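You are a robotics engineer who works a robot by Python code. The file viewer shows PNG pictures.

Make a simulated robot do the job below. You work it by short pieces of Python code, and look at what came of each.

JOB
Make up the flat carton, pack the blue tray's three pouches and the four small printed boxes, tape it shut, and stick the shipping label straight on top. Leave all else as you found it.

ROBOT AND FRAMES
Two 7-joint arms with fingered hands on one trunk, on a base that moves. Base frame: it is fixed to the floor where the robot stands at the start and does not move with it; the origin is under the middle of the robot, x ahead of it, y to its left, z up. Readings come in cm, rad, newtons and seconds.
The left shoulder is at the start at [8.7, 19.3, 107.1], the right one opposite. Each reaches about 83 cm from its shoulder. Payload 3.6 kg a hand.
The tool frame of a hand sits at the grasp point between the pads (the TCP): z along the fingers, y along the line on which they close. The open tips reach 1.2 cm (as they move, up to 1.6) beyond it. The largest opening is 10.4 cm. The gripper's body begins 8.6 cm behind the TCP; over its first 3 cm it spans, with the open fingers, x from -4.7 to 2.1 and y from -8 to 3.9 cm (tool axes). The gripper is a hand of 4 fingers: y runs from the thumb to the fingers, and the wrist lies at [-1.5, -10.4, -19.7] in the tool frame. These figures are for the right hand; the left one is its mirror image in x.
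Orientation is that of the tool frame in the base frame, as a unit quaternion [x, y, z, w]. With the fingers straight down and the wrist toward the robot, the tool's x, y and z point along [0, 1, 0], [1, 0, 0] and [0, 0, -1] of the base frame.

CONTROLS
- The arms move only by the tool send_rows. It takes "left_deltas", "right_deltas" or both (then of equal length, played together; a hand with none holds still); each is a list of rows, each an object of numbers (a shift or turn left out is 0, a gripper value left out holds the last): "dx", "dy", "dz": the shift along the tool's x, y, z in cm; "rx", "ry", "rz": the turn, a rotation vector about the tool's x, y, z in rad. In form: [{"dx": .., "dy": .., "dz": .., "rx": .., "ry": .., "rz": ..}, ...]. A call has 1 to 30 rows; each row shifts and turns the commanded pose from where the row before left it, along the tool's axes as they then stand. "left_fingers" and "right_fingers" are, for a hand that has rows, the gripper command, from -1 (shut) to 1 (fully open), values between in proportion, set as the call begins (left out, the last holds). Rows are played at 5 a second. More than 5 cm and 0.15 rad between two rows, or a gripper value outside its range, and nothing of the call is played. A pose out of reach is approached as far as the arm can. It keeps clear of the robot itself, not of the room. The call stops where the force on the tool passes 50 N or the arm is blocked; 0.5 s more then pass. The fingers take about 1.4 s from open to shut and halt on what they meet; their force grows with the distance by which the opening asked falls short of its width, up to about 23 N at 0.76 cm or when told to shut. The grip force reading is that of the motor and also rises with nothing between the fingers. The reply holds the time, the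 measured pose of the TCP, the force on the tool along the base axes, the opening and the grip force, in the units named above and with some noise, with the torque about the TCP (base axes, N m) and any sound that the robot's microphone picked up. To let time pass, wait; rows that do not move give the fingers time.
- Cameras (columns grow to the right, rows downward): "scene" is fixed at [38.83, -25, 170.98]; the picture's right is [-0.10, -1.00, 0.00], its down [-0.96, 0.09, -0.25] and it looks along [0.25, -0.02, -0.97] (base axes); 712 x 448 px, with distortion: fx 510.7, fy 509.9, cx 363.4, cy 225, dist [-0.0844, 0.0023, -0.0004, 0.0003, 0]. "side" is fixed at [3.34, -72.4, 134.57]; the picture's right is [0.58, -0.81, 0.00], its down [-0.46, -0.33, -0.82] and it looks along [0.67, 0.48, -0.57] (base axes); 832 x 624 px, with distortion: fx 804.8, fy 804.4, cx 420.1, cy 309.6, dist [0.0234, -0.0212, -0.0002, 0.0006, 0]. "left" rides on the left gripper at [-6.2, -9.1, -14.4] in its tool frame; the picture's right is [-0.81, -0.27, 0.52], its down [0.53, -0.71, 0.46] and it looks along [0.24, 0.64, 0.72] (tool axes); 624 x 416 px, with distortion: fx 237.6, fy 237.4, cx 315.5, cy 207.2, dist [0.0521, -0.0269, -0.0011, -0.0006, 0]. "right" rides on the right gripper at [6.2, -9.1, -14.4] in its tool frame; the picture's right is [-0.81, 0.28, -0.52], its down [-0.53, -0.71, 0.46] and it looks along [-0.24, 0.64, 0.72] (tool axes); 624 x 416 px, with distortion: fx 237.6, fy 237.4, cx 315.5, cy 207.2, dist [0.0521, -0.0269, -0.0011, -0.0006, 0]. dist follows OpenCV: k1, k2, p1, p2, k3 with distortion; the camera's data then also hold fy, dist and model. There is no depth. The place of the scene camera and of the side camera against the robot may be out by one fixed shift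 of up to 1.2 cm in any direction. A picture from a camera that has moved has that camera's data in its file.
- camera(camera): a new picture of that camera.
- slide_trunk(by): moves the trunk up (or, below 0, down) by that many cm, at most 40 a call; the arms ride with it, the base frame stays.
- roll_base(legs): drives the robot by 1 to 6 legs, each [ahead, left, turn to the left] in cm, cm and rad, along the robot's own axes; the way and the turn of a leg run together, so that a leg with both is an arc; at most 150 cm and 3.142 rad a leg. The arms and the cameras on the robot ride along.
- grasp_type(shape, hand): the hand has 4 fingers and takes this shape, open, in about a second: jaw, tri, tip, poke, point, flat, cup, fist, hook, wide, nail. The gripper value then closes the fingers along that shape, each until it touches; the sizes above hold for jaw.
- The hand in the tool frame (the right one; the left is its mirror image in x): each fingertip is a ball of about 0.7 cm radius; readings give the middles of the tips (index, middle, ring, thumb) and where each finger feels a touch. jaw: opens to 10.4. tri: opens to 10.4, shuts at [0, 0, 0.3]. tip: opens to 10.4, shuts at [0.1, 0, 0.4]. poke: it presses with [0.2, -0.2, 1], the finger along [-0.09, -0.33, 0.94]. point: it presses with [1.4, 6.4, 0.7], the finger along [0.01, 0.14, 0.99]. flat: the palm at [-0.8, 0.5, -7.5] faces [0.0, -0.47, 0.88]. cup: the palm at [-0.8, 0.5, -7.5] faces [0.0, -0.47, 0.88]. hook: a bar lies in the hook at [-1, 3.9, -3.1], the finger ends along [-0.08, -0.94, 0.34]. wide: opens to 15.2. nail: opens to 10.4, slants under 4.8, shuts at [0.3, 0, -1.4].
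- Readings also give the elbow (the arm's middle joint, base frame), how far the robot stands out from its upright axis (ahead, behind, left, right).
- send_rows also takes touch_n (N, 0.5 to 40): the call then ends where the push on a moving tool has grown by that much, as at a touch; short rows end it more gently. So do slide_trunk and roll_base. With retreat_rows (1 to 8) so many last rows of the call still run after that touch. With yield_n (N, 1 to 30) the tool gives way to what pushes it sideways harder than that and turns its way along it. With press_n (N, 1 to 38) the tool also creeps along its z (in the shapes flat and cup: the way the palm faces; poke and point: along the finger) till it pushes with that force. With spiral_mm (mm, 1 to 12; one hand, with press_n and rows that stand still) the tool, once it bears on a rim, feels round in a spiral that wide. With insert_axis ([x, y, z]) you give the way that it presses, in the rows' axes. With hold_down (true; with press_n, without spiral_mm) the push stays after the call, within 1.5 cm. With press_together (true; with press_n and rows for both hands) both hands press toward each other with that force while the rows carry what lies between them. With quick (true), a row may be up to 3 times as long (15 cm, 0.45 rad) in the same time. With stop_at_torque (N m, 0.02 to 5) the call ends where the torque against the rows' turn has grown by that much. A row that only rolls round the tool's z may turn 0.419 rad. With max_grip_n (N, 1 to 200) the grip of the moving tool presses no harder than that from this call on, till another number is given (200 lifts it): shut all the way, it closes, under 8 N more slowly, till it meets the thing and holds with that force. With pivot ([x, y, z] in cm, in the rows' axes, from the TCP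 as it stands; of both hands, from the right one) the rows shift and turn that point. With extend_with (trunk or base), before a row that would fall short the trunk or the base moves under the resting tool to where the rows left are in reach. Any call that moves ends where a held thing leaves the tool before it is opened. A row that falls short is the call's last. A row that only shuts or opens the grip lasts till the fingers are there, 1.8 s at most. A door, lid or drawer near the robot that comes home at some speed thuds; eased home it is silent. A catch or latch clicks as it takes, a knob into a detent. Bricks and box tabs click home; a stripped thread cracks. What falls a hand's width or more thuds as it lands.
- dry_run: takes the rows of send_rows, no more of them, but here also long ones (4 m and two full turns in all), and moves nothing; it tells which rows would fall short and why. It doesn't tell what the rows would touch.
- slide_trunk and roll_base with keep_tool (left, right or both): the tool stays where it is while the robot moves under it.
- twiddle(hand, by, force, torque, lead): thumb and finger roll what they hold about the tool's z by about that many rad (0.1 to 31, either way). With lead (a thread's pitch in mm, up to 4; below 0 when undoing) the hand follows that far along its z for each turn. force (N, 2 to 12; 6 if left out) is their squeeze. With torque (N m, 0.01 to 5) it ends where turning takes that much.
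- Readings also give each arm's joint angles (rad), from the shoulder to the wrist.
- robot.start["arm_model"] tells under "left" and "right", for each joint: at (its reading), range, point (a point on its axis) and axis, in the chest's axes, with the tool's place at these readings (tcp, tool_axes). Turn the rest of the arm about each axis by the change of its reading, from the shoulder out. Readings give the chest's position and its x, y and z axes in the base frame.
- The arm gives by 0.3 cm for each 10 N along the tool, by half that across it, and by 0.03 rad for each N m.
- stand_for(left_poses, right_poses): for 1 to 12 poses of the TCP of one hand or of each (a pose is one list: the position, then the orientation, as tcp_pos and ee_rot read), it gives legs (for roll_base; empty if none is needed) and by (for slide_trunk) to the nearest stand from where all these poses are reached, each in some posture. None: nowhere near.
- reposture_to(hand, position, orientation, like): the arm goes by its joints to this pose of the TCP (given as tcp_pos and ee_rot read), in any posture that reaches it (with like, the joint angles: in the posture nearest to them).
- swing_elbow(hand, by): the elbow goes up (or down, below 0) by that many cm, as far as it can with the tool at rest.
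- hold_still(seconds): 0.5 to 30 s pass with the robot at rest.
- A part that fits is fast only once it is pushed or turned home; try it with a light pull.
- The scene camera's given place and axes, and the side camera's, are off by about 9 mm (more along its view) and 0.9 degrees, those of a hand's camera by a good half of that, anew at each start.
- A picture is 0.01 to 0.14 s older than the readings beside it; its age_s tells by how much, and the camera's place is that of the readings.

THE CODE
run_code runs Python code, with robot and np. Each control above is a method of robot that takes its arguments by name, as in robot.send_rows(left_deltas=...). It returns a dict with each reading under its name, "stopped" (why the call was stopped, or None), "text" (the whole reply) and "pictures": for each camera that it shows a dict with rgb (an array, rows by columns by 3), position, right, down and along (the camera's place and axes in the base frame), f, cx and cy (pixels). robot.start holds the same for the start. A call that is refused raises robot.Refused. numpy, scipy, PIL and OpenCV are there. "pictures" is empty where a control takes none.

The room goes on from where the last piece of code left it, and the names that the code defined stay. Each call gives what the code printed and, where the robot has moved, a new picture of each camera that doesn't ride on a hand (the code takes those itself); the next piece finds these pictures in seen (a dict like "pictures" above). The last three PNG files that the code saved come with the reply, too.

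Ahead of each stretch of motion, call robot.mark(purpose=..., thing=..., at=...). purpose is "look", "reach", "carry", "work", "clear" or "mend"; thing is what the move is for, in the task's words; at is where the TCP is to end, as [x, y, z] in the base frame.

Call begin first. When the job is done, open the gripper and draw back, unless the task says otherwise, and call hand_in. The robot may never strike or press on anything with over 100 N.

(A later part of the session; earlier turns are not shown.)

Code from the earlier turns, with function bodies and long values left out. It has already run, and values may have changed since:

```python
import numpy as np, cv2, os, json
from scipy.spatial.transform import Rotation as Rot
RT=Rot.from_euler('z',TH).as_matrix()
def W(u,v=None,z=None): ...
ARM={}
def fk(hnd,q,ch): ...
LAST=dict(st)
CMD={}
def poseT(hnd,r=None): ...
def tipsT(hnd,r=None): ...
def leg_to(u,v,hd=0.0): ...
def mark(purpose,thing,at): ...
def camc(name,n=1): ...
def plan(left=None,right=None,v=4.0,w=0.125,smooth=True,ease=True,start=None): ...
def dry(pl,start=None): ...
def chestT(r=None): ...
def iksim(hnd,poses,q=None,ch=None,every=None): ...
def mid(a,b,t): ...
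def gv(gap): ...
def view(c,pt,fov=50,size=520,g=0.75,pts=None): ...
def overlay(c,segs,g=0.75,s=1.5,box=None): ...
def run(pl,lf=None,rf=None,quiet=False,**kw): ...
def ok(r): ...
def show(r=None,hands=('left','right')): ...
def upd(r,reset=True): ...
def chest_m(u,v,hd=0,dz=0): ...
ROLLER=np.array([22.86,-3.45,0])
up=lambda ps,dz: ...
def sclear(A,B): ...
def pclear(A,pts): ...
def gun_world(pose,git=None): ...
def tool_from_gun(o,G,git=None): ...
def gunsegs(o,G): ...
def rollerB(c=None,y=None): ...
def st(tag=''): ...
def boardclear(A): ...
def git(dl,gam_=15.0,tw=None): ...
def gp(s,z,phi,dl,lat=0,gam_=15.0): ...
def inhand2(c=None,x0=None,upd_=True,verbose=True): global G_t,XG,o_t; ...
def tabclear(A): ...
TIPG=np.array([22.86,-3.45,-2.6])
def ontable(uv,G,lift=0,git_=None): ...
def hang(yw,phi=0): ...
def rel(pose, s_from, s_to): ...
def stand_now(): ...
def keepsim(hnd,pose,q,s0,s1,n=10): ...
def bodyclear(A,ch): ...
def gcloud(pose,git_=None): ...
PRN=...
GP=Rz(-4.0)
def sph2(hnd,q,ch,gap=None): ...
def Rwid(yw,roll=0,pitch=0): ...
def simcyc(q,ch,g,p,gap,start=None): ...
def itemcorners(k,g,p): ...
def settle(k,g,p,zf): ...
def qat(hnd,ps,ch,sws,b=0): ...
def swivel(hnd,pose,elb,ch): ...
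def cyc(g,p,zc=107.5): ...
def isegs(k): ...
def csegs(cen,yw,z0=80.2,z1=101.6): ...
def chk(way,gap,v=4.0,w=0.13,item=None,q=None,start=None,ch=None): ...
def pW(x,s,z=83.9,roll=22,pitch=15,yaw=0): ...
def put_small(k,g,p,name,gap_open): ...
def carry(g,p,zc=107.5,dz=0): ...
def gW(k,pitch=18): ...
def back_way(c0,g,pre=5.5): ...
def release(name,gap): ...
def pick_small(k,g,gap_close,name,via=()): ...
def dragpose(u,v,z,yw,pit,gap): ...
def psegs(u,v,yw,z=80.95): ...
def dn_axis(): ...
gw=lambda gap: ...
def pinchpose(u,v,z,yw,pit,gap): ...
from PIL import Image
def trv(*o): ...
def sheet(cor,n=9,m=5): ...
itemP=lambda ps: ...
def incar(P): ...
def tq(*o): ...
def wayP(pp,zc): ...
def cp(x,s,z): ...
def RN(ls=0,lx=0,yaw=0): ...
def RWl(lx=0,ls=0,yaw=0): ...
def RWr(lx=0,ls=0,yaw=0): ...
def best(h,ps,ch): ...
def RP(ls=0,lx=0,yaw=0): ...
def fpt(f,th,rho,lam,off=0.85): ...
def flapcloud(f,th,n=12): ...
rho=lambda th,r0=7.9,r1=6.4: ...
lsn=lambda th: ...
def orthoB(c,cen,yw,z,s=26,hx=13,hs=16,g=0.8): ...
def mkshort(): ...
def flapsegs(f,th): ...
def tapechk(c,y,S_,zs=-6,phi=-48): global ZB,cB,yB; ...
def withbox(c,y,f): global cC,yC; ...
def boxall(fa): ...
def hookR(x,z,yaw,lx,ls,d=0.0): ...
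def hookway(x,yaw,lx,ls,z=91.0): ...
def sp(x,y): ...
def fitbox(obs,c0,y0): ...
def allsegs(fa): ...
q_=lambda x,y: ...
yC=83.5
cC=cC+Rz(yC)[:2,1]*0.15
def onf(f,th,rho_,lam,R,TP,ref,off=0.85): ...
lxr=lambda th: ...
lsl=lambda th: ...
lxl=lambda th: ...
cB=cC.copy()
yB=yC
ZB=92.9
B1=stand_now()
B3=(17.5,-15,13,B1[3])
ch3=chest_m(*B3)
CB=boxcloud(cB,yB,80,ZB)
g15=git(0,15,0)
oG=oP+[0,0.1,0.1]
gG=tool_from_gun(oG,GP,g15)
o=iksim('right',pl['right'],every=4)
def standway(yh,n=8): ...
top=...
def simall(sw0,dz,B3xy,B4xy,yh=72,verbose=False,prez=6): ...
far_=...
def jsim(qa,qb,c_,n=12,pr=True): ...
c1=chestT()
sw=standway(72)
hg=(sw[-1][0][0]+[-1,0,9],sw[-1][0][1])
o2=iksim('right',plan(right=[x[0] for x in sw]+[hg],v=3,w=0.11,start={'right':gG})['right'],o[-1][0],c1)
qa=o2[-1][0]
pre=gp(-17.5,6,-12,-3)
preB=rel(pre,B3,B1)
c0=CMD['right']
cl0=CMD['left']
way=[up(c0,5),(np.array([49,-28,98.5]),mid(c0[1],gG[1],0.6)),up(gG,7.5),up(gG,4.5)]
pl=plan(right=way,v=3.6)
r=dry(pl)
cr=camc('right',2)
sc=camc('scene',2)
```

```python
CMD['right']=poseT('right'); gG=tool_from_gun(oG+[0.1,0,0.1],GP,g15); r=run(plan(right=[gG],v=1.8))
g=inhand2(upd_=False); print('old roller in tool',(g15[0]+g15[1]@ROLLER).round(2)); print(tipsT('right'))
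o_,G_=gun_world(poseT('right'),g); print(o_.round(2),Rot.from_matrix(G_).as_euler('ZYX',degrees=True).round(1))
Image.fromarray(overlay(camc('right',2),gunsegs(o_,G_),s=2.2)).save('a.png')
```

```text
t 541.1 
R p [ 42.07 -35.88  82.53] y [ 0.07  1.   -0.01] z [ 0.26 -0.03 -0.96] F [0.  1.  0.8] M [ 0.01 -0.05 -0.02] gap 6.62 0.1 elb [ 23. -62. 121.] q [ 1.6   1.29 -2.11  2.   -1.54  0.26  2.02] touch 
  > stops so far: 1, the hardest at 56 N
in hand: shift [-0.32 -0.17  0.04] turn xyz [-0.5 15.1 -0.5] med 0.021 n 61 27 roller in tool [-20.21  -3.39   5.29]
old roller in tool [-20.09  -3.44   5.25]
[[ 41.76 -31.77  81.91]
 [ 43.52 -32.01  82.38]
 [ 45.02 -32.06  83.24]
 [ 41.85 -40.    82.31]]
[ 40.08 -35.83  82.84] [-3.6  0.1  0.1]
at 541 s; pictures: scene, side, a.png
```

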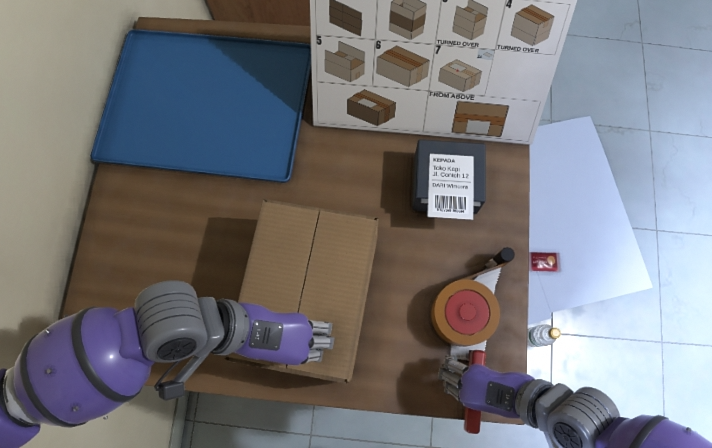

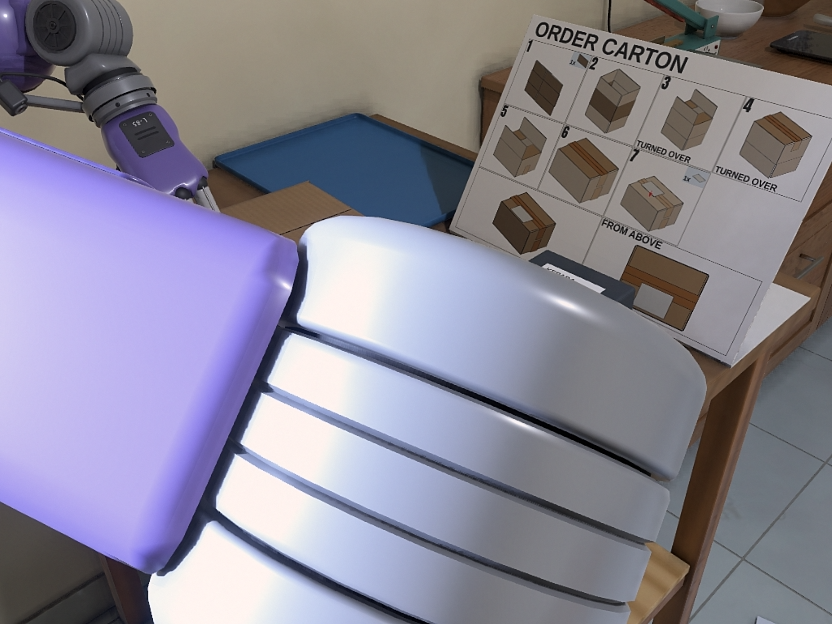

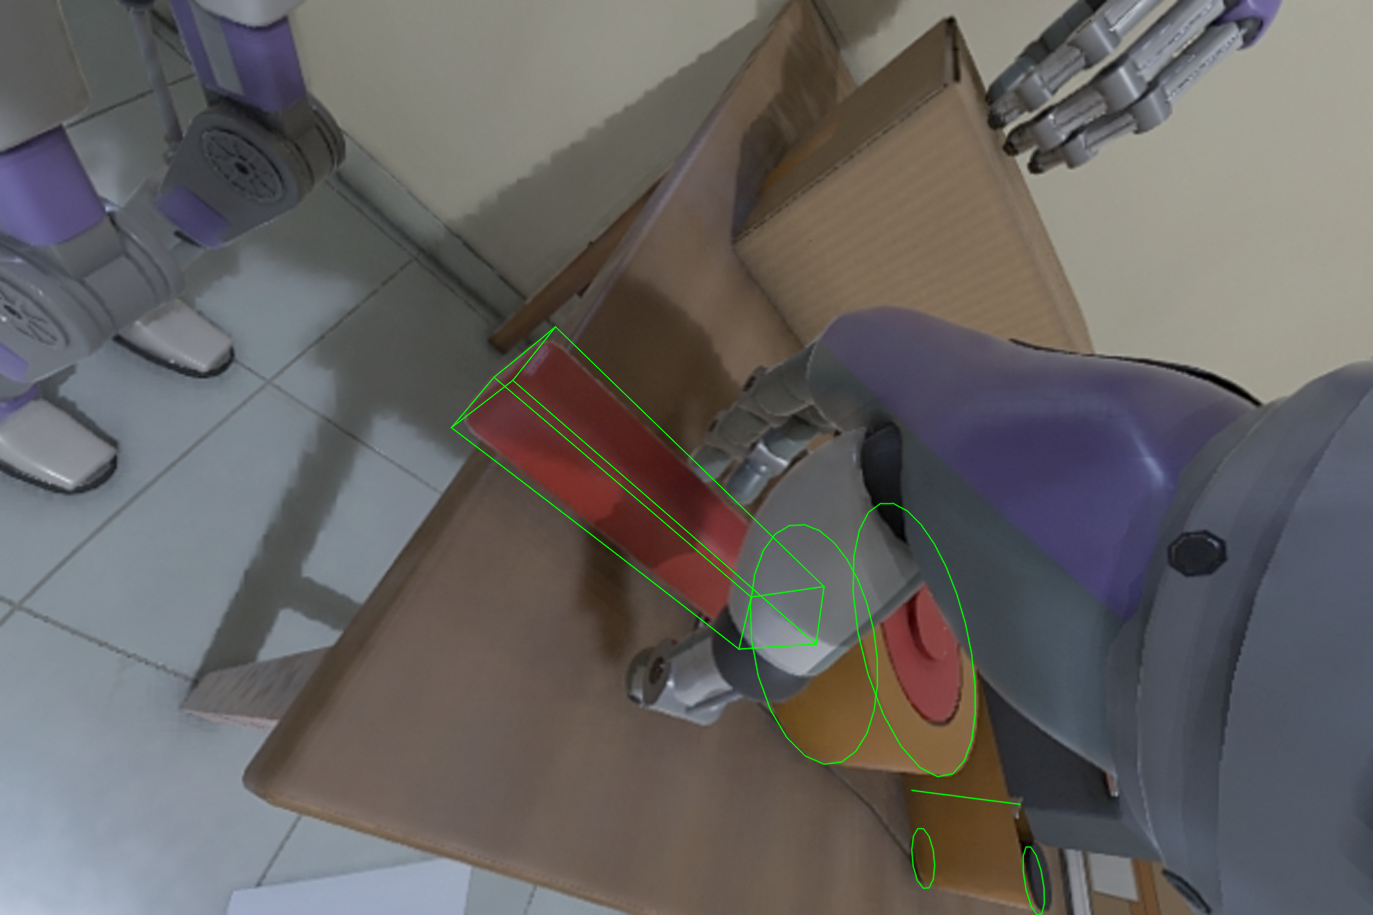

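```python
c0=CMD['right']; r=run({'right':[c0]*6},rf=-1,max_grip_n=200); g=inhand2(upd_=False); assert 0.9<r['right_finger_gap']<2.2
o_,G_=gun_world(poseT('right'),g15); tipuv=(o_+G_@TIPG)[:2]; print(tipuv)
def standway(yh,n=8):
    Gh=hang(yh,-3); return [ontable(tipuv,mid(G_,Gh,t),np.interp(t,[0,0.5,0.75,1],[0.33,0.3,0.55,1.3]),g15) for t in np.linspace(0,1,n+1)[1:]]
sw=standway(70); hg=(sw[-1][0][0]+[-1,0,8],sw[-1][0][1]); pl=plan(right=[x[0] for x in sw]+[hg],v=3,w=0.11)
print(len(pl['right']),'prn',min(pclear(gcloud(p_,g15),PRN) for p_ in pl['right'])); r=dry(pl)
```

```text
t 544.6 
R p [ 42.22 -35.88  82.62] y [ 0.07  1.   -0.01] z [ 0.26 -0.03 -0.96] F [0.  0.6 0.5] M [-0.02 -0.01  0.08] gap 1.42 23.0 elb [ 23. -62. 121.] q [ 1.6   1.29 -2.11  2.   -1.54  0.26  2.02] touch [[0.73, 0.87, 0.42], [-1.09, 0.89, 0.44], [-2.79, 0.79, 0.09], [0.02, -1.35, 0.3]]
  > stops so far: 1, the hardest at 56 N
in hand: shift [-0.16 -0.39  0.04] turn xyz [-0.4 15.4 -0.1] med 0.020 n 71 30 roller in tool [-20.    -3.75   5.39]
[ 62.69 -40.74]
25 prn 1.974913023990053
every row is in reach
at 545 s; pictures: scene, side
```

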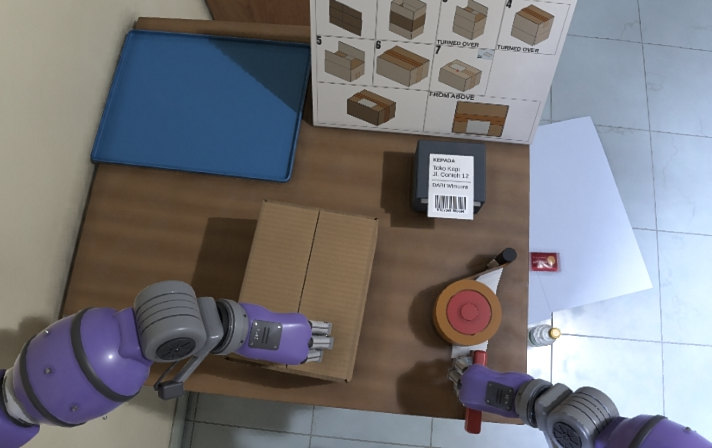

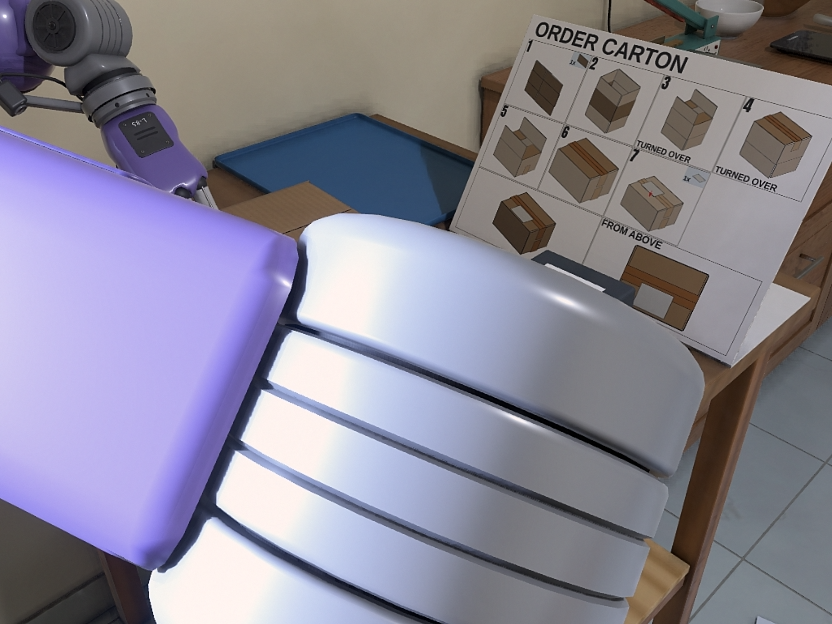

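```python
mark('carry','tape gun',gp(-14.15,-6.3,-46,-17.5)[0]); r=run(pl); g=inhand2(upd_=False); show(None,('left',))
o_,G_=gun_world(poseT('right'),g); Image.fromarray(overlay(camc('right',2),gunsegs(o_,G_),s=2.2)).save('a.png')
```

```text
t 550.1 
R p [ 64.97 -44.37 111.19] y [ 0.94 -0.35 -0.05] z [ 0.32  0.91 -0.27] F [-0.7  0.3 -4.5] M [ 0.    0.   -0.02] gap 1.37 23.0 elb [ 21. -63. 124.] q [ 1.64  1.39 -1.61  1.59  0.02  0.31  2.86] touch [[0.41, 0.86, 0.42], [-1.03, 0.82, 0.38], [-2.53, 0.61, -0.04], [-0.07, -1.3, 0.33]]
  > stops so far: 1, the hardest at 56 N
in hand: shift [-0.26 -0.05  0.19] turn xyz [ 1.8 18.6  7.4] med 0.024 n 59 48 roller in tool [-19.22  -6.12   6.4 ]
t 550.1 
L p [45.74 -7.06 94.16] y [-0.12 -0.99  0.01] z [ 0.12 -0.02 -0.99] F [-1.   1.5 17.7] M [-0.13  0.12 -0.04] gap 5.01 0.0 elb [ 29.  27. 112.] q [ 1.23  0.82 -1.15  2.    1.47 -1.08 -0.76] touch [[-1.08, 3.43, 1.22], None, None, [-0.46, -3.7, 1.18]]
  > stops so far: 1, the hardest at 56 N
at 550 s; pictures: scene, side, a.png
```

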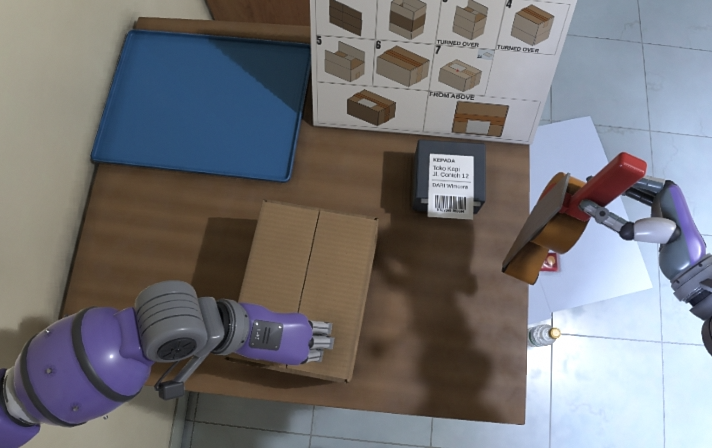

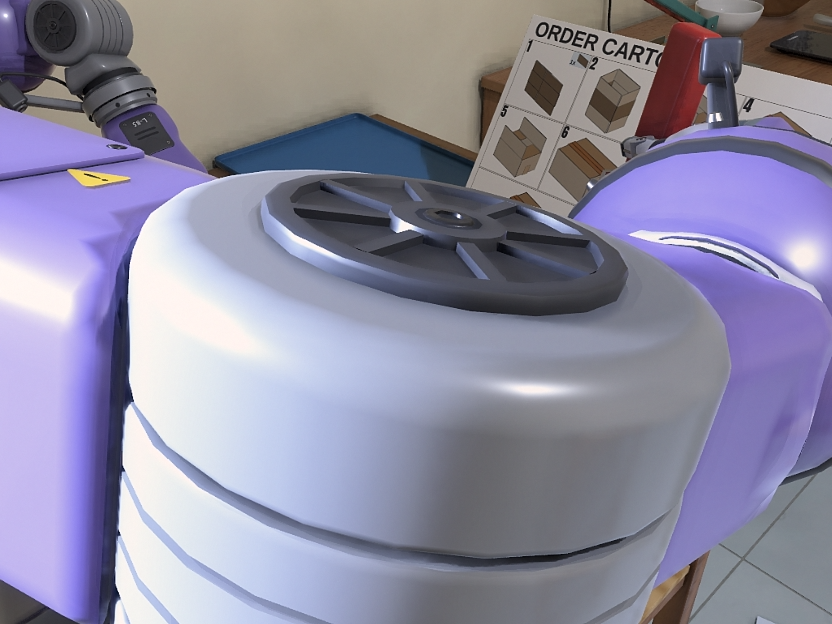

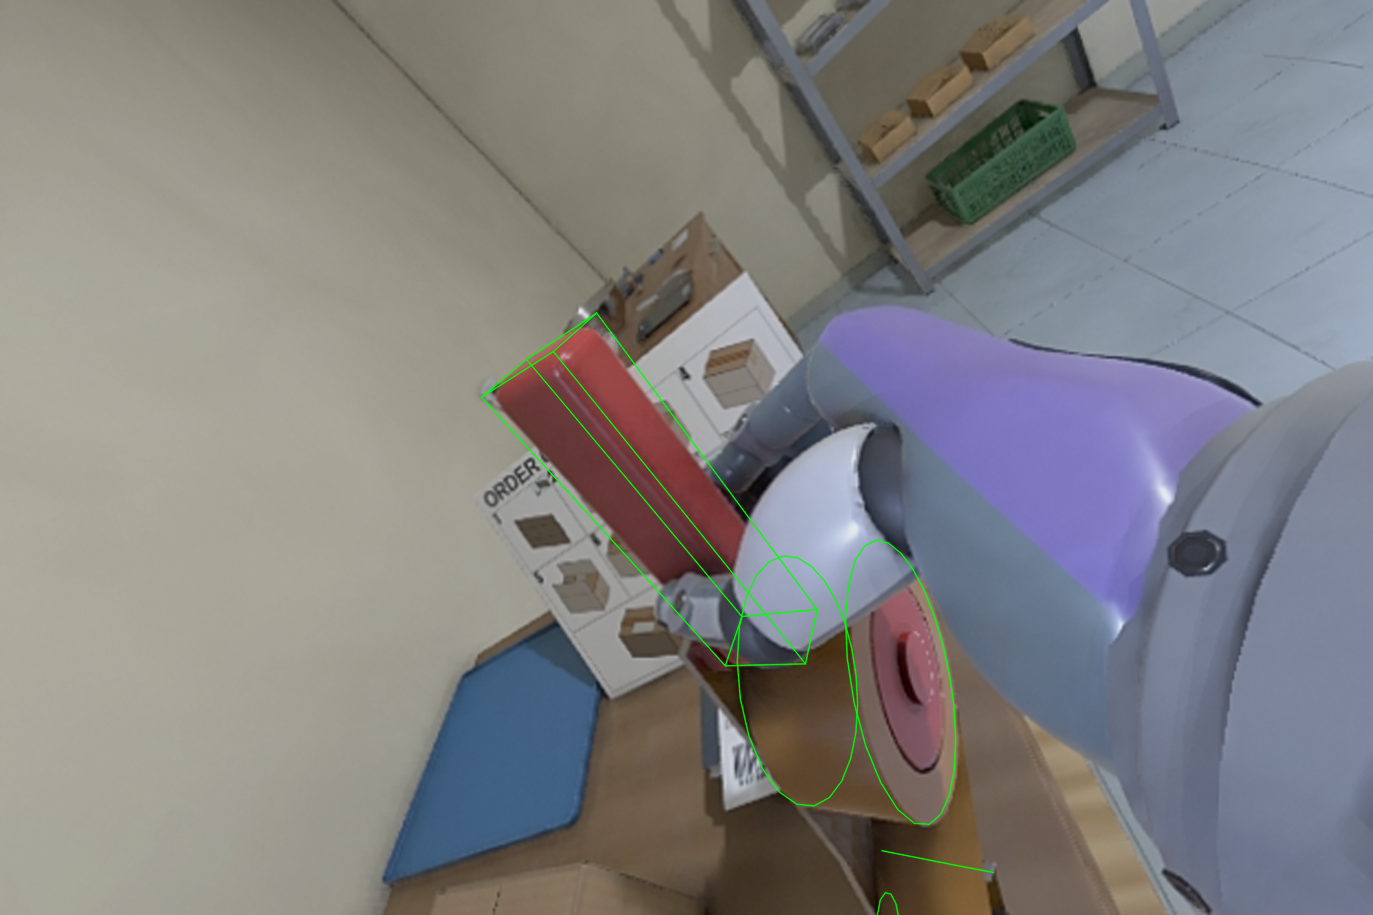

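```python
GM=18.0; gH=git(7,GM); B1=stand_now(); c1=chestT()
far_=[gp(-17,0,-33,-3,0,GM),gp(-15.4,-4.5,-52,-8,0,GM),gp(-14.15,-6.3,-46,-17.5,0,GM),gp(-14.15,-1.4,-46,-17.5,0,GM),gp(-13.9,0.5,-38,-6,0,GM),gp(-13,1.6,-15,4,0,GM),gp(-12,1.9,8,8,0,GM)]
qa=np.array(LAST['right_joint angles']); g15=gH
for B3 in((19,-14.5,15,B1[3]),(19,-14,12,B1[3]),(18.5,-15,17,B1[3])):
    ch3=chest_m(*B3); pre=gp(-17.5,6,-8,5,0,GM); preB=rel(pre,B3,B1); qb=qat('right',preB,c1,[38],0)[0][0]; out=jsim(qa,qb,c1,8,pr=B3[2]==15)
    o3=iksim('right',plan(right=far_,v=2,w=0.1,start={'right':pre})['right'],qb,ch3); Q=np.array([k[0] for k in o3]); rg=ARM['right']['rng']; mm=np.minimum(Q-rg[:,0],rg[:,1]-Q)
    qL3=keepsim('left',CMD['left'],np.array(LAST['left_joint angles']),B1,B3)
    print(B3,preB[0].round(0),'far err %.1f m %.2f j%d minq4 %.2f'%(max(k[1] for k in o3),mm.min(),mm.min(0).argmin()+1,Q[:,3].min()),Q[-1].round(2),'L',qL3[0].round(2),qL3[2].round(0),'LR',round(min(sclear(sph2('right',q_,ch3,1.3),sph2('left',qL3[0],ch3,5)) for q_ in Q),1))
print([l for l in LAST['text'].split('\n') if 'stands out' in l])
```

```text
[ 65. -44. 111.] [ -2.9 -10.1   9.4  20.7  21.7  89.9]
    [ 68. -40. 114.] [-4.7 -3.8  6.  15.6 19.6 92.2]
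    [ 70. -35. 117.] [-6.3 -0.1  7.3 11.7 18.6 94.4]
    [ 71. -32. 118.] [-7.2  1.2  8.9  9.5 18.5 96.1]
    [ 71. -29. 120.] [-7.1  0.5 10.1  8.1 18.9 97.3]
    [ 71. -26. 120.] [-6.  -1.5 10.9  6.9 19.9 98. ]
    [ 70. -25. 120.] [-4.2 -4.3 11.8  5.9 21.4 98.3]
    [ 68. -24. 120.] [-2.  -7.3 13.1  5.5 23.4 98.2]
    [ 65. -23. 119.] [ -0.  -10.   14.8   5.1  25.7  97.9]
(19, -14.5, 15, np.float64(-1.7399999999999807)) [ 65. -23. 119.] far err 0.0 m 0.10 j4 minq4 0.61 [ 0.52  0.64 -0.3   2.41  0.38 -0.8   1.56] L [ 1.15  0.76 -1.27  2.27  1.31 -1.11 -0.64] [ 31.  29. 110.] LR 16.0
(19, -14, 12, np.float64(-1.7399999999999807)) [ 66. -20. 119.] far err 0.0 m 0.14 j4 minq4 0.42 [ 0.57  0.61 -0.35  2.38  0.42 -0.8   1.52] L [ 1.13  0.8  -1.26  2.3   1.27 -1.09 -0.59] [ 33.  29. 111.] LR 16.0
(18.5, -15, 17, np.float64(-1.7399999999999807)) [ 65. -25. 119.] far err 0.0 m 0.10 j4 minq4 0.62 [ 0.5   0.66 -0.28  2.41  0.37 -0.8   1.58] L [ 1.17  0.72 -1.28  2.22  1.34 -1.13 -0.68] [ 30.  28. 110.] LR 16.0
['stands out: [60.8, 26.0, 47.3, 56.0]']
at 550 s; pictures: none, as the robot has not moved
```

```python
B3=(19,-14.5,15,B1[3]); ch3=chest_m(*B3); pre=gp(-17.5,6,-8,5,0,GM); preB=rel(pre,B3,B1); qb=qat('right',preB,c1,[38],0)[0][0]
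def quatW(R): return [float(x) for x in Rot.from_matrix(RT@R).as_quat()]
r=robot.reposture_to(hand='right',position=[float(x) for x in W(preB[0])],orientation=quatW(preB[1]),like=[float(x) for x in qb]); upd(r,reset=False); CMD['right']=poseT('right'); show(r); print(qb.round(2))
assert not r['stopped'] and np.linalg.norm(CMD['right'][0]-preB[0])<1
r=robot.roll_base(legs=[leg_to(B3[0],B3[1],np.radians(B3[2]))],keep_tool='left'); upd(r,reset=False); CMD['right']=poseT('right'); show(r); print(stand_now())
g=inhand2(); rollerB()
sc=camc('scene',2); Image.fromarray(np.hstack([orthoB(sc,cC,yC,92.9,g=0.6),overlay(camc('right',2),gunsegs(*gun_world(poseT('right')))+csegs(cB,yB,80,ZB),s=2)])).save('a.png')
```

```text
t 553.5 
L p [45.82 -7.09 94.23] y [-0.12 -0.99  0.01] z [ 0.12 -0.03 -0.99] F [-0.9  1.3 18.8] M [-0.36  0.17 -0.05] gap 4.9 0.1 elb [ 30.  27. 112.] q [ 1.23  0.82 -1.15  2.    1.47 -1.08 -0.76] touch [[-0.99, 3.4, 1.21], None, None, [-0.43, -3.68, 1.14]]
R p [ 65.13 -23.05 119.04] y [ 0.95 -0.32 -0.05] z [ 0.29  0.9  -0.31] F [-0.1  0.2 -4.6] M [0.03 0.03 0.01] gap 1.38 22.5 elb [ 30. -58. 119.] q [ 1.42  1.04 -1.03  1.99  0.84 -0.57  2.  ] touch [[0.8, 0.91, 0.44], [-1.01, 0.76, 0.26], [-2.75, 0.7, -0.03], [-0.1, -1.42, 0.31]]
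  > stops so far: 1, the hardest at 56 N
[ 0.95  0.64 -0.3   1.99  0.87 -1.    1.5 ]
t 556.6 
L p [45.78 -7.12 94.18] y [-0.11 -0.99  0.01] z [ 0.12 -0.03 -0.99] F [ 0.5 -0.  21. ] M [-0.35  0.17 -0.06] gap 5.0 0.0 elb [ 32.  29. 110.] q [ 1.17  0.74 -1.24  2.27  1.32 -1.13 -0.62] touch [[-1.03, 3.3, 1.2], None, None, [-0.3, -3.65, 1.28]]
R p [ 77.39 -10.14 119.02] y [ 0.99 -0.09 -0.05] z [ 0.07  0.95 -0.31] F [-0.6  0.5 -4.2] M [-0.03  0.02 -0.05] gap 1.37 23.2 elb [ 51. -52. 119.] q [ 1.42  1.04 -1.03  1.99  0.84 -0.57  1.99] touch [[0.67, 0.93, 0.43], [-0.96, 0.76, 0.29], [-2.75, 0.59, -0.05], [-0.19, -1.44, 0.33]]
  > stops so far: 1, the hardest at 56 N
(np.float64(18.713595000583975), np.float64(-14.467389610918708), np.float64(15.331718864491387), np.float64(-1.6199999999999903))
in hand: shift [-0.26 -0.04  0.28] turn xyz [ 1.7 18.8  6. ] med 0.030 n 57 47 roller in tool [-19.33  -5.64   6.59]
roller x,s,z [  0.25 -16.88   6.  ] phi -9.2 axis yaw 1.6 tilt -1.0
at 557 s; pictures: scene, side, a.png
```

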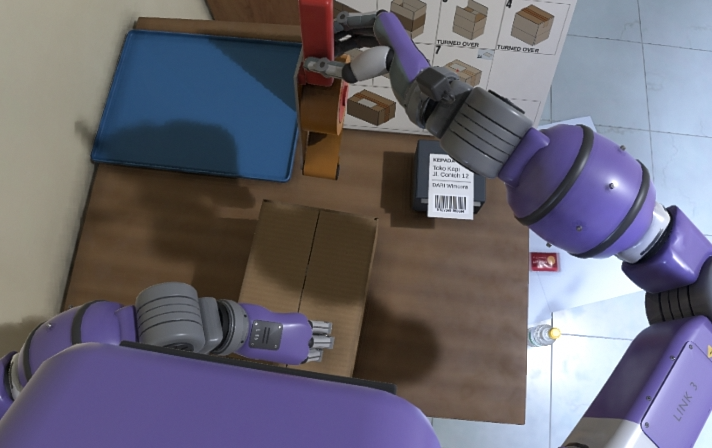

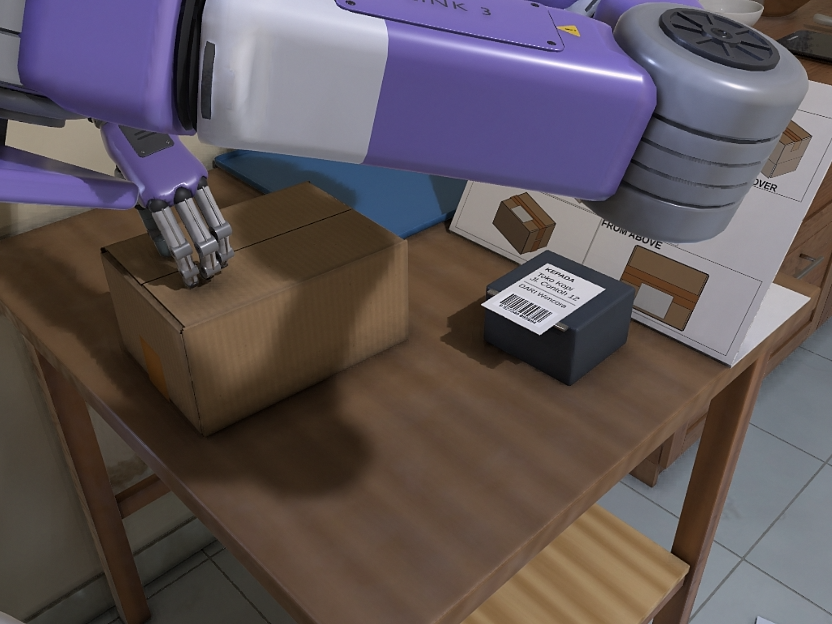

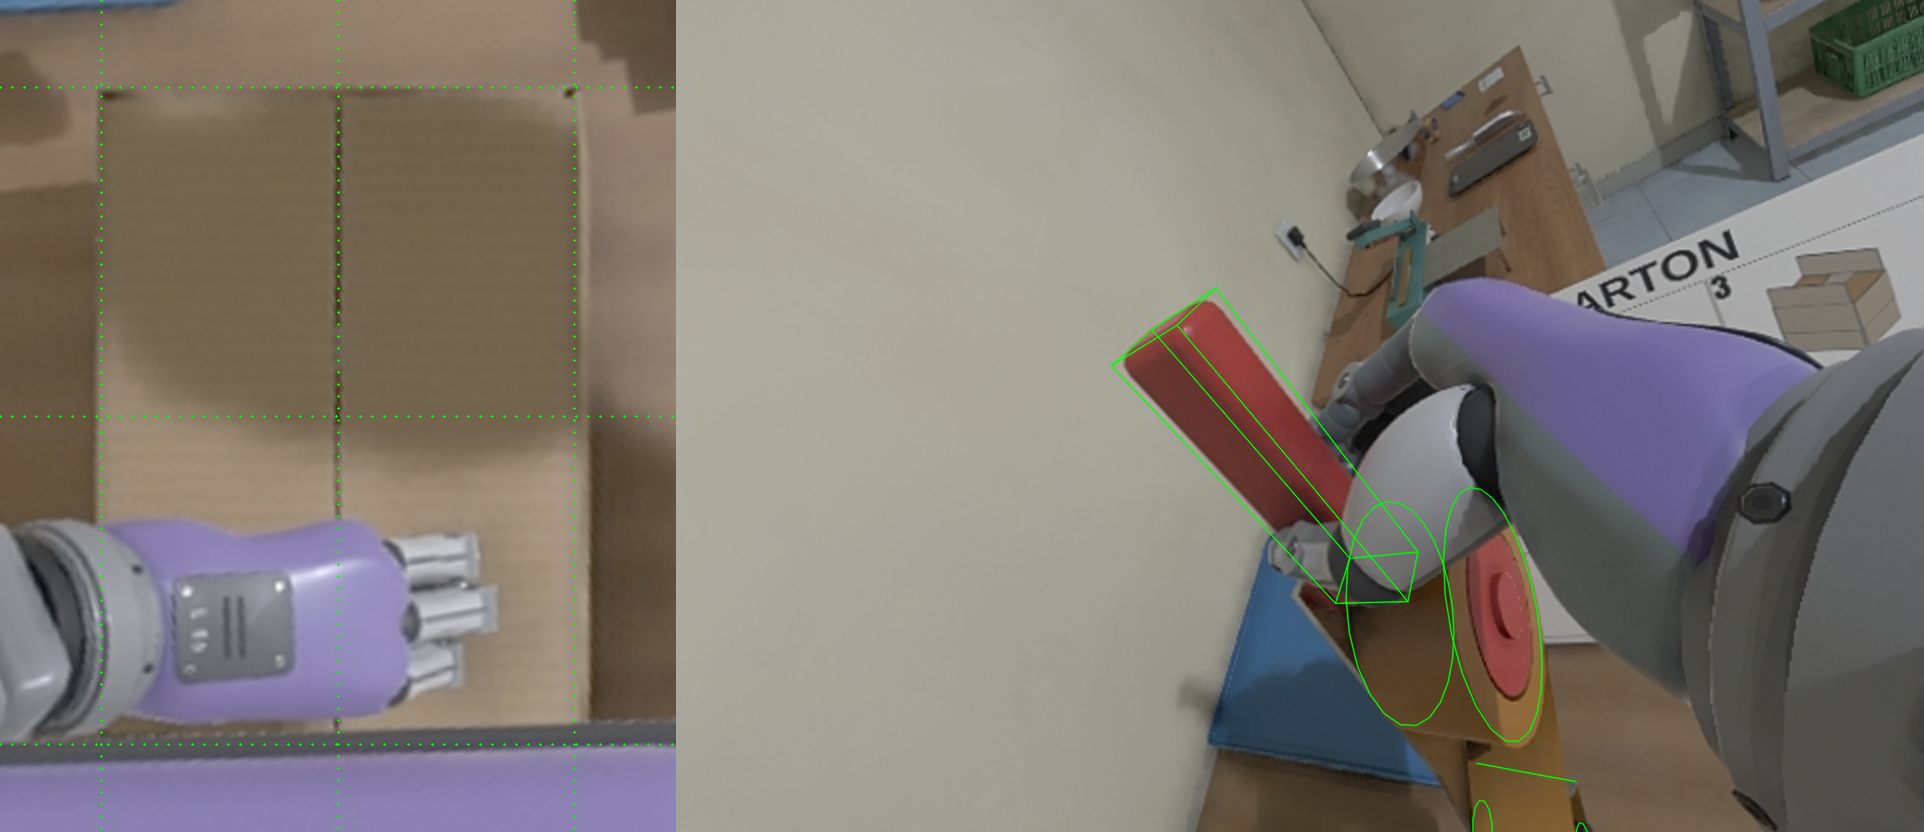

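```python
GM=18.8; B3=stand_now(); ch3=chestT(); q0=np.array(LAST['right_joint angles']); rg=ARM['right']['rng']
def G_(s,z,phi,dl,lat=-0.1): return gp(s,z,phi,dl,lat,GM)
far_=[G_(-17,0,-33,-3),G_(-15.4,-4.5,-52,-8),G_(-14.15,-6.3,-46,-17.5),G_(-14.15,-1.4,-46,-17.5),G_(-13.9,0.5,-38,-6),G_(-13,1.6,-15,4),G_(-12,1.9,8,8)]
top=[G_(-11.7,1.6,27,-10),G_(0,1.25,29,-9),G_(6,1.25,37,-10.5),G_(11.2,1.25,50,-12),G_(11.7,1.25,70,-12),G_(12.1,1.25,92,-11.5),G_(12.6,1.15,114,-10),G_(13.4,0.6,117,-6),G_(13.8,-5.5,118,-2)]
def rep(o_,c_):
    Q=np.array([k[0] for k in o_]); mm=np.minimum(Q-rg[:,0],rg[:,1]-Q); S=[sph2('right',q_,c_,1.3) for q_ in Q]
    print('  err %.1f m %.2f j%d dq %.2f body %.1f tab %.1f board %.1f prn %.1f'%(max(k[1] for k in o_),mm.min(),mm.min(0).argmin()+1,np.abs(np.diff(Q,axis=0)).max(),min(bodyclear(A,c_) for A in S),min(tabclear(A) for A in S),min(boardclear(A) for A in S),min(pclear(A,PRN) for A in S)),Q[len(Q)//3].round(1),Q[-1].round(1))
pl=plan(right=far_,v=2,w=0.1); o3=iksim('right',pl['right'],q0,ch3); rep(o3,ch3); r=dry(pl)
for B4 in((-6,-15,8,B3[3]),(-6,-15,8,-7),(-8,-14,8,-7),(-7,-13,4,-7),(-8,-14,8,-10)):
    ch4=chest_m(*B4); qR=keepsim('right',far_[-1],o3[-1][0],B3,B4); qL4=keepsim('left',CMD['left'],np.array(LAST['left_joint angles']),B3,B4); print(B4,'R',qR[0].round(2),round(qR[1],2),'L',qL4[0].round(2),round(qL4[1],2))
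    rep(iksim('right',plan(right=top,v=2,w=0.1,start={'right':far_[-1]})['right'],qR[0],ch4),ch4)
```

```text
err 0.0 m 0.10 j4 dq 0.21 body 17.4 tab 14.8 board 3.4 prn 9.5 [ 1.4  0.6 -1.1  1.   1.9 -0.9  1.2] [ 1.1  1.1 -1.   2.4 -0.1 -0.7  2.4]
every row is in reach
(-6, -15, 8, np.float64(-1.6199999999999903)) R [ 1.68  0.56 -1.52  1.16  0.42  0.02  2.17] 0.0 L [ 1.38  0.4  -1.15  1.24  1.63 -1.24 -1.21] 0.0
  err 0.0 m 0.07 j4 dq 0.30 body 3.0 tab 13.0 board 32.2 prn 27.8 [ 1.   0.8 -1.   2.2 -0.2 -0.6  2.1] [ 0.7  0.  -1.8  0.3 -2.5 -1.9  2.8]
(-6, -15, 8, -7) R [ 1.91  0.63 -1.58  1.29  0.7  -0.06  2.  ] 0.0 L [ 1.52  0.45 -1.1   1.39  1.62 -1.31 -1.07] 0.0
  err 6.4 m 0.00 j4 dq 0.23 body 1.1 tab 11.7 board 32.2 prn 27.8 [ 1.3  0.8 -1.   2.3 -0.  -0.8  2.2] [ 0.9  0.3 -1.9  1.1 -2.5 -1.6  2.5]
(-8, -14, 8, -7) R [ 2.    0.58 -1.74  1.17  0.76  0.06  2.04] 0.0 L [ 1.54  0.37 -1.1   1.27  1.62 -1.32 -1.12] 0.0
  err 4.0 m 0.00 j4 dq 0.27 body 2.8 tab 12.3 board 32.2 prn 27.8 [ 1.2  0.8 -1.   2.3  0.  -0.7  2.1] [ 0.9  0.4 -1.8  1.  -2.5 -1.6  2.6]
(-7, -13, 4, -7) R [ 2.01  0.51 -1.77  1.15  0.76  0.08  2.06] 0.0 L [ 1.51  0.49 -1.09  1.41  1.61 -1.29 -1.03] 0.0
  err 4.0 m 0.00 j4 dq 0.32 body 2.0 tab 12.4 board 32.2 prn 27.8 [ 1.3  0.8 -1.   2.3  0.1 -0.7  2.1] [ 0.9  0.3 -1.9  1.  -2.5 -1.6  2.6]
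(-8, -14, 8, -10) R [ 2.15  0.61 -1.81  1.23  0.96  0.03  1.91] 0.0 L [ 1.62  0.39 -1.07  1.34  1.63 -1.37 -1.05] 0.0
  err 10.2 m 0.00 j4 dq 0.24 body 2.0 tab 11.7 board 32.2 prn 27.8 [ 1.4  0.9 -1.   2.3  0.1 -0.8  2.1] [ 0.9  0.5 -1.8  1.3 -2.5 -1.5  2.5]
at 557 s; pictures: scene, side
```

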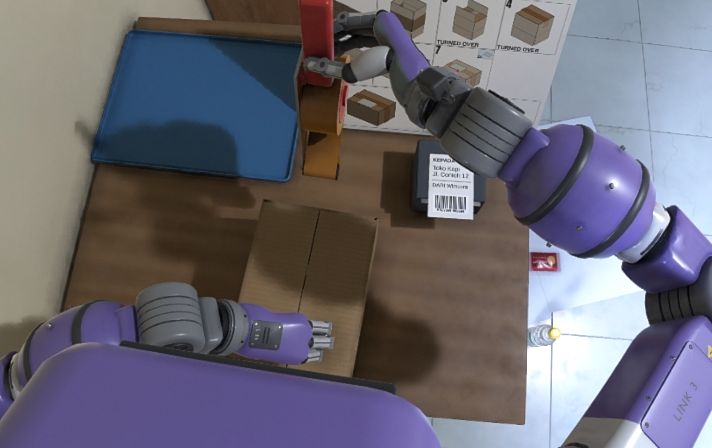

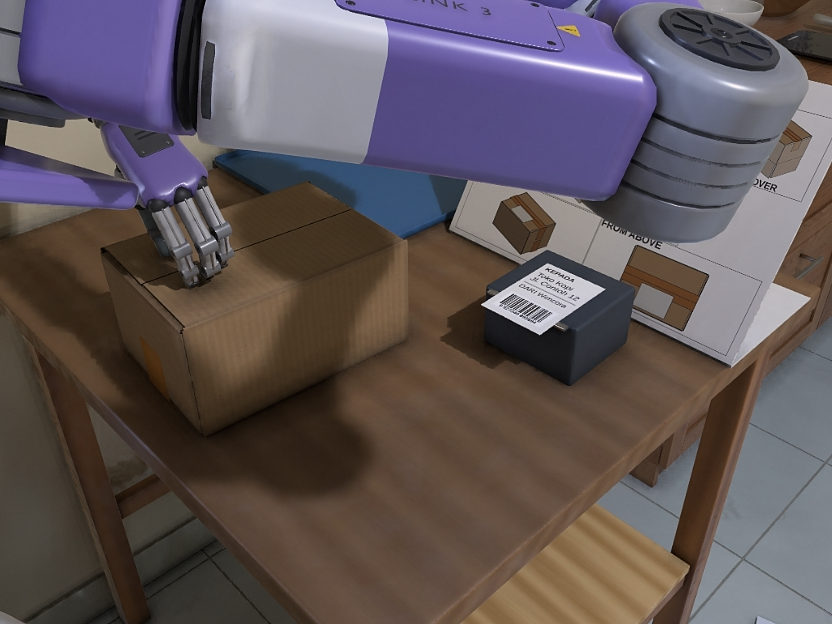

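```python
pl=plan(right=[far_[0],G_(-15.3,-5.0,-51,-9)],v=2.6,w=0.11); print(min(boardclear(gcloud(p_,git(-6,GM))) for p_ in pl['right']))
mark('carry','tape gun',far_[2][0]); r=run(pl); g=inhand2(); rollerB(); st()
sd=camc('side',2); Image.fromarray(np.hstack([overlay(sd,gunsegs(*gun_world(poseT('right')))+csegs(cB,yB,80,ZB),s=2,box=(260,40,600,456)),overlay(camc('right',2),gunsegs(*gun_world(poseT('right')))+csegs(cB,yB,80,ZB),s=2)])).save('a.png')
```

```text
3.393429143411969
t 559.3 
R p [ 87.53 -11.1   98.3 ] y [ 0.5  -0.03 -0.86] z [-0.2   0.97 -0.15] F [ 0.1 -0.4 -4.5] M [-0.04 -0.27 -0.02] gap 1.26 22.7 elb [ 57. -37. 115.] q [ 1.46  0.49 -1.06  0.61  1.97 -1.08  1.12] touch [[0.68, 0.71, 0.26], [-1.0, 0.86, 0.31], [-2.69, 0.9, 0.12], [-0.1, -1.49, 0.37]]
  > stops so far: 1, the hardest at 56 N
in hand: shift [ 4.78 -5.03 -8.48] turn xyz [-20.7 -78.6  32.3] med 0.023 n 58 33 roller in tool [  3.76 -19.52 -23.06]
roller x,s,z [-20.59 -33.92  27.46] phi -167.4 axis yaw 100.6 tilt 25.9
 t 559.3 FR(x,s,z) [-0.39 -0.11 -4.5 ] M about gz -6 FL [3.5 0.  7.3] touch [[0.68, 0.71, 0.26], [-1.0, 0.86, 0.31], [-2.69, 0.9, 0.12], [-0.1, -1.49, 0.37]] []
at 559 s; pictures: scene, side, a.png
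```

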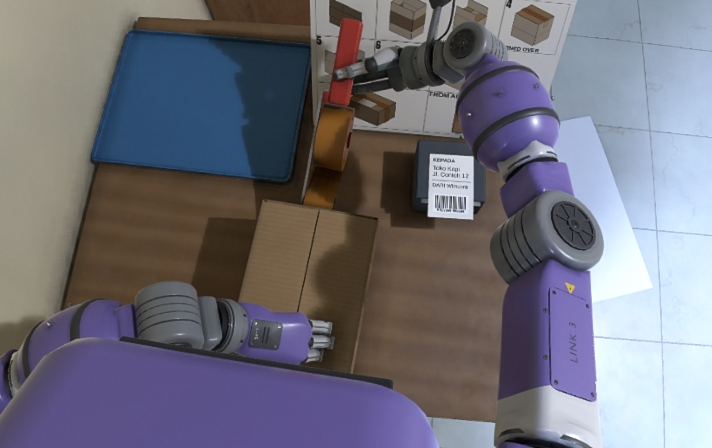

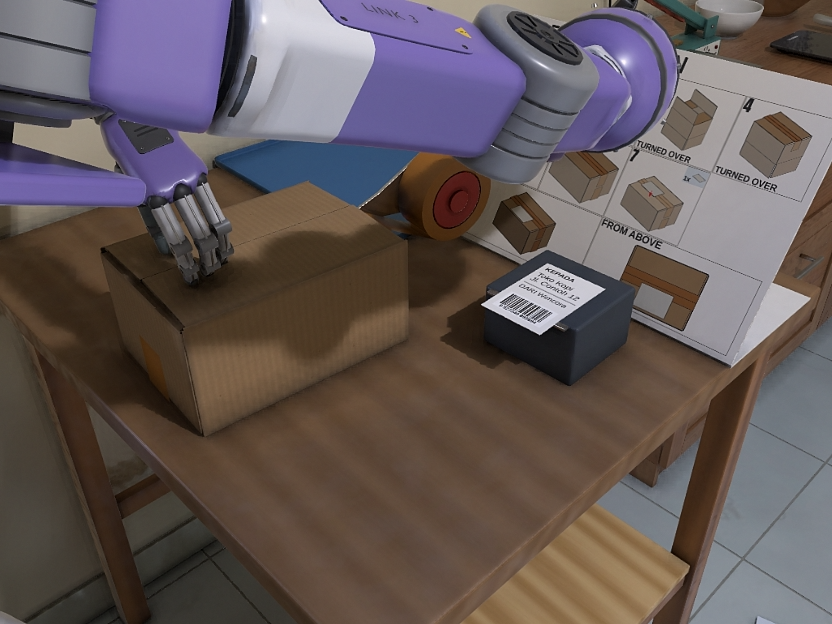

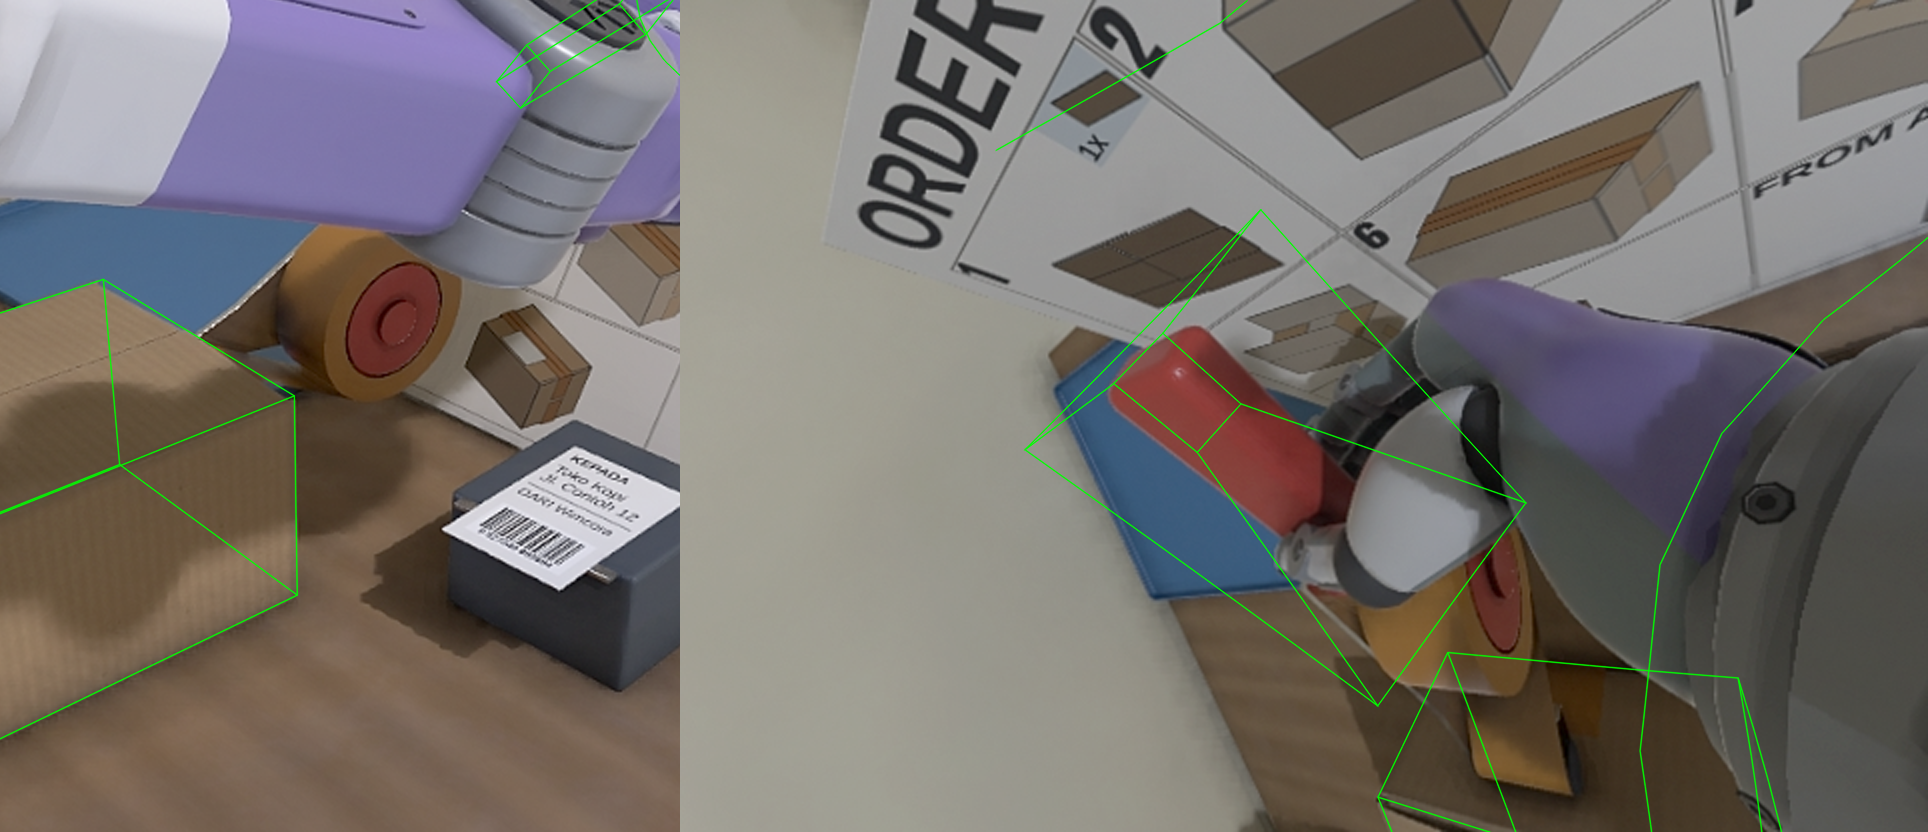

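```python
cr=camc('right',3)
g=inhand2(c=cr,x0=np.r_[-0.26,-0.04,0.25,np.radians([-2,18.8,-8])]); rollerB(); show(None,('left',)); print(stand_now(),CMD['left'][0],incar(tipsT('left')).round(2))
sg=gunsegs(*gun_world(poseT('right')))
v=view(cr,cp(0,-14,88),50,700); Image.fromarray(np.hstack([overlay(cr,sg,s=2.5,box=(170,130,520,410)),v['rgb']])).save('a.png')
```

```text
in hand: shift [-0.5  -0.18  0.43] turn xyz [ 3.  20.3 -4.5] med 0.018 n 57 33 roller in tool [-20.05  -2.19   7.34]
roller x,s,z [  0.46 -14.16  -3.48] phi -56.1 axis yaw 1.9 tilt -4.9
t 559.3 
L p [45.81 -6.96 94.63] y [-0.11 -0.99  0.02] z [ 0.12 -0.03 -0.99] F [0.4 3.5 7.3] M [ 0.04  0.04 -0.05] gap 5.08 0.0 elb [ 32.  28. 110.] q [ 1.18  0.74 -1.24  2.28  1.32 -1.14 -0.62] touch [[-0.99, 3.37, 1.18], None, None, [-0.39, -3.7, 1.2]]
  > stops so far: 1, the hardest at 56 N
(np.float64(18.723477284398438), np.float64(-14.465859752555867), np.float64(15.331718864491387), np.float64(-1.7399999999999807)) [45.75 -6.72 93.33] [[-3.47  8.77 94.17]
 [-3.45  7.01 94.45]
 [-3.51  5.5  95.06]
 [ 3.07  8.12 94.22]]
at 559 s; pictures: a.png
```

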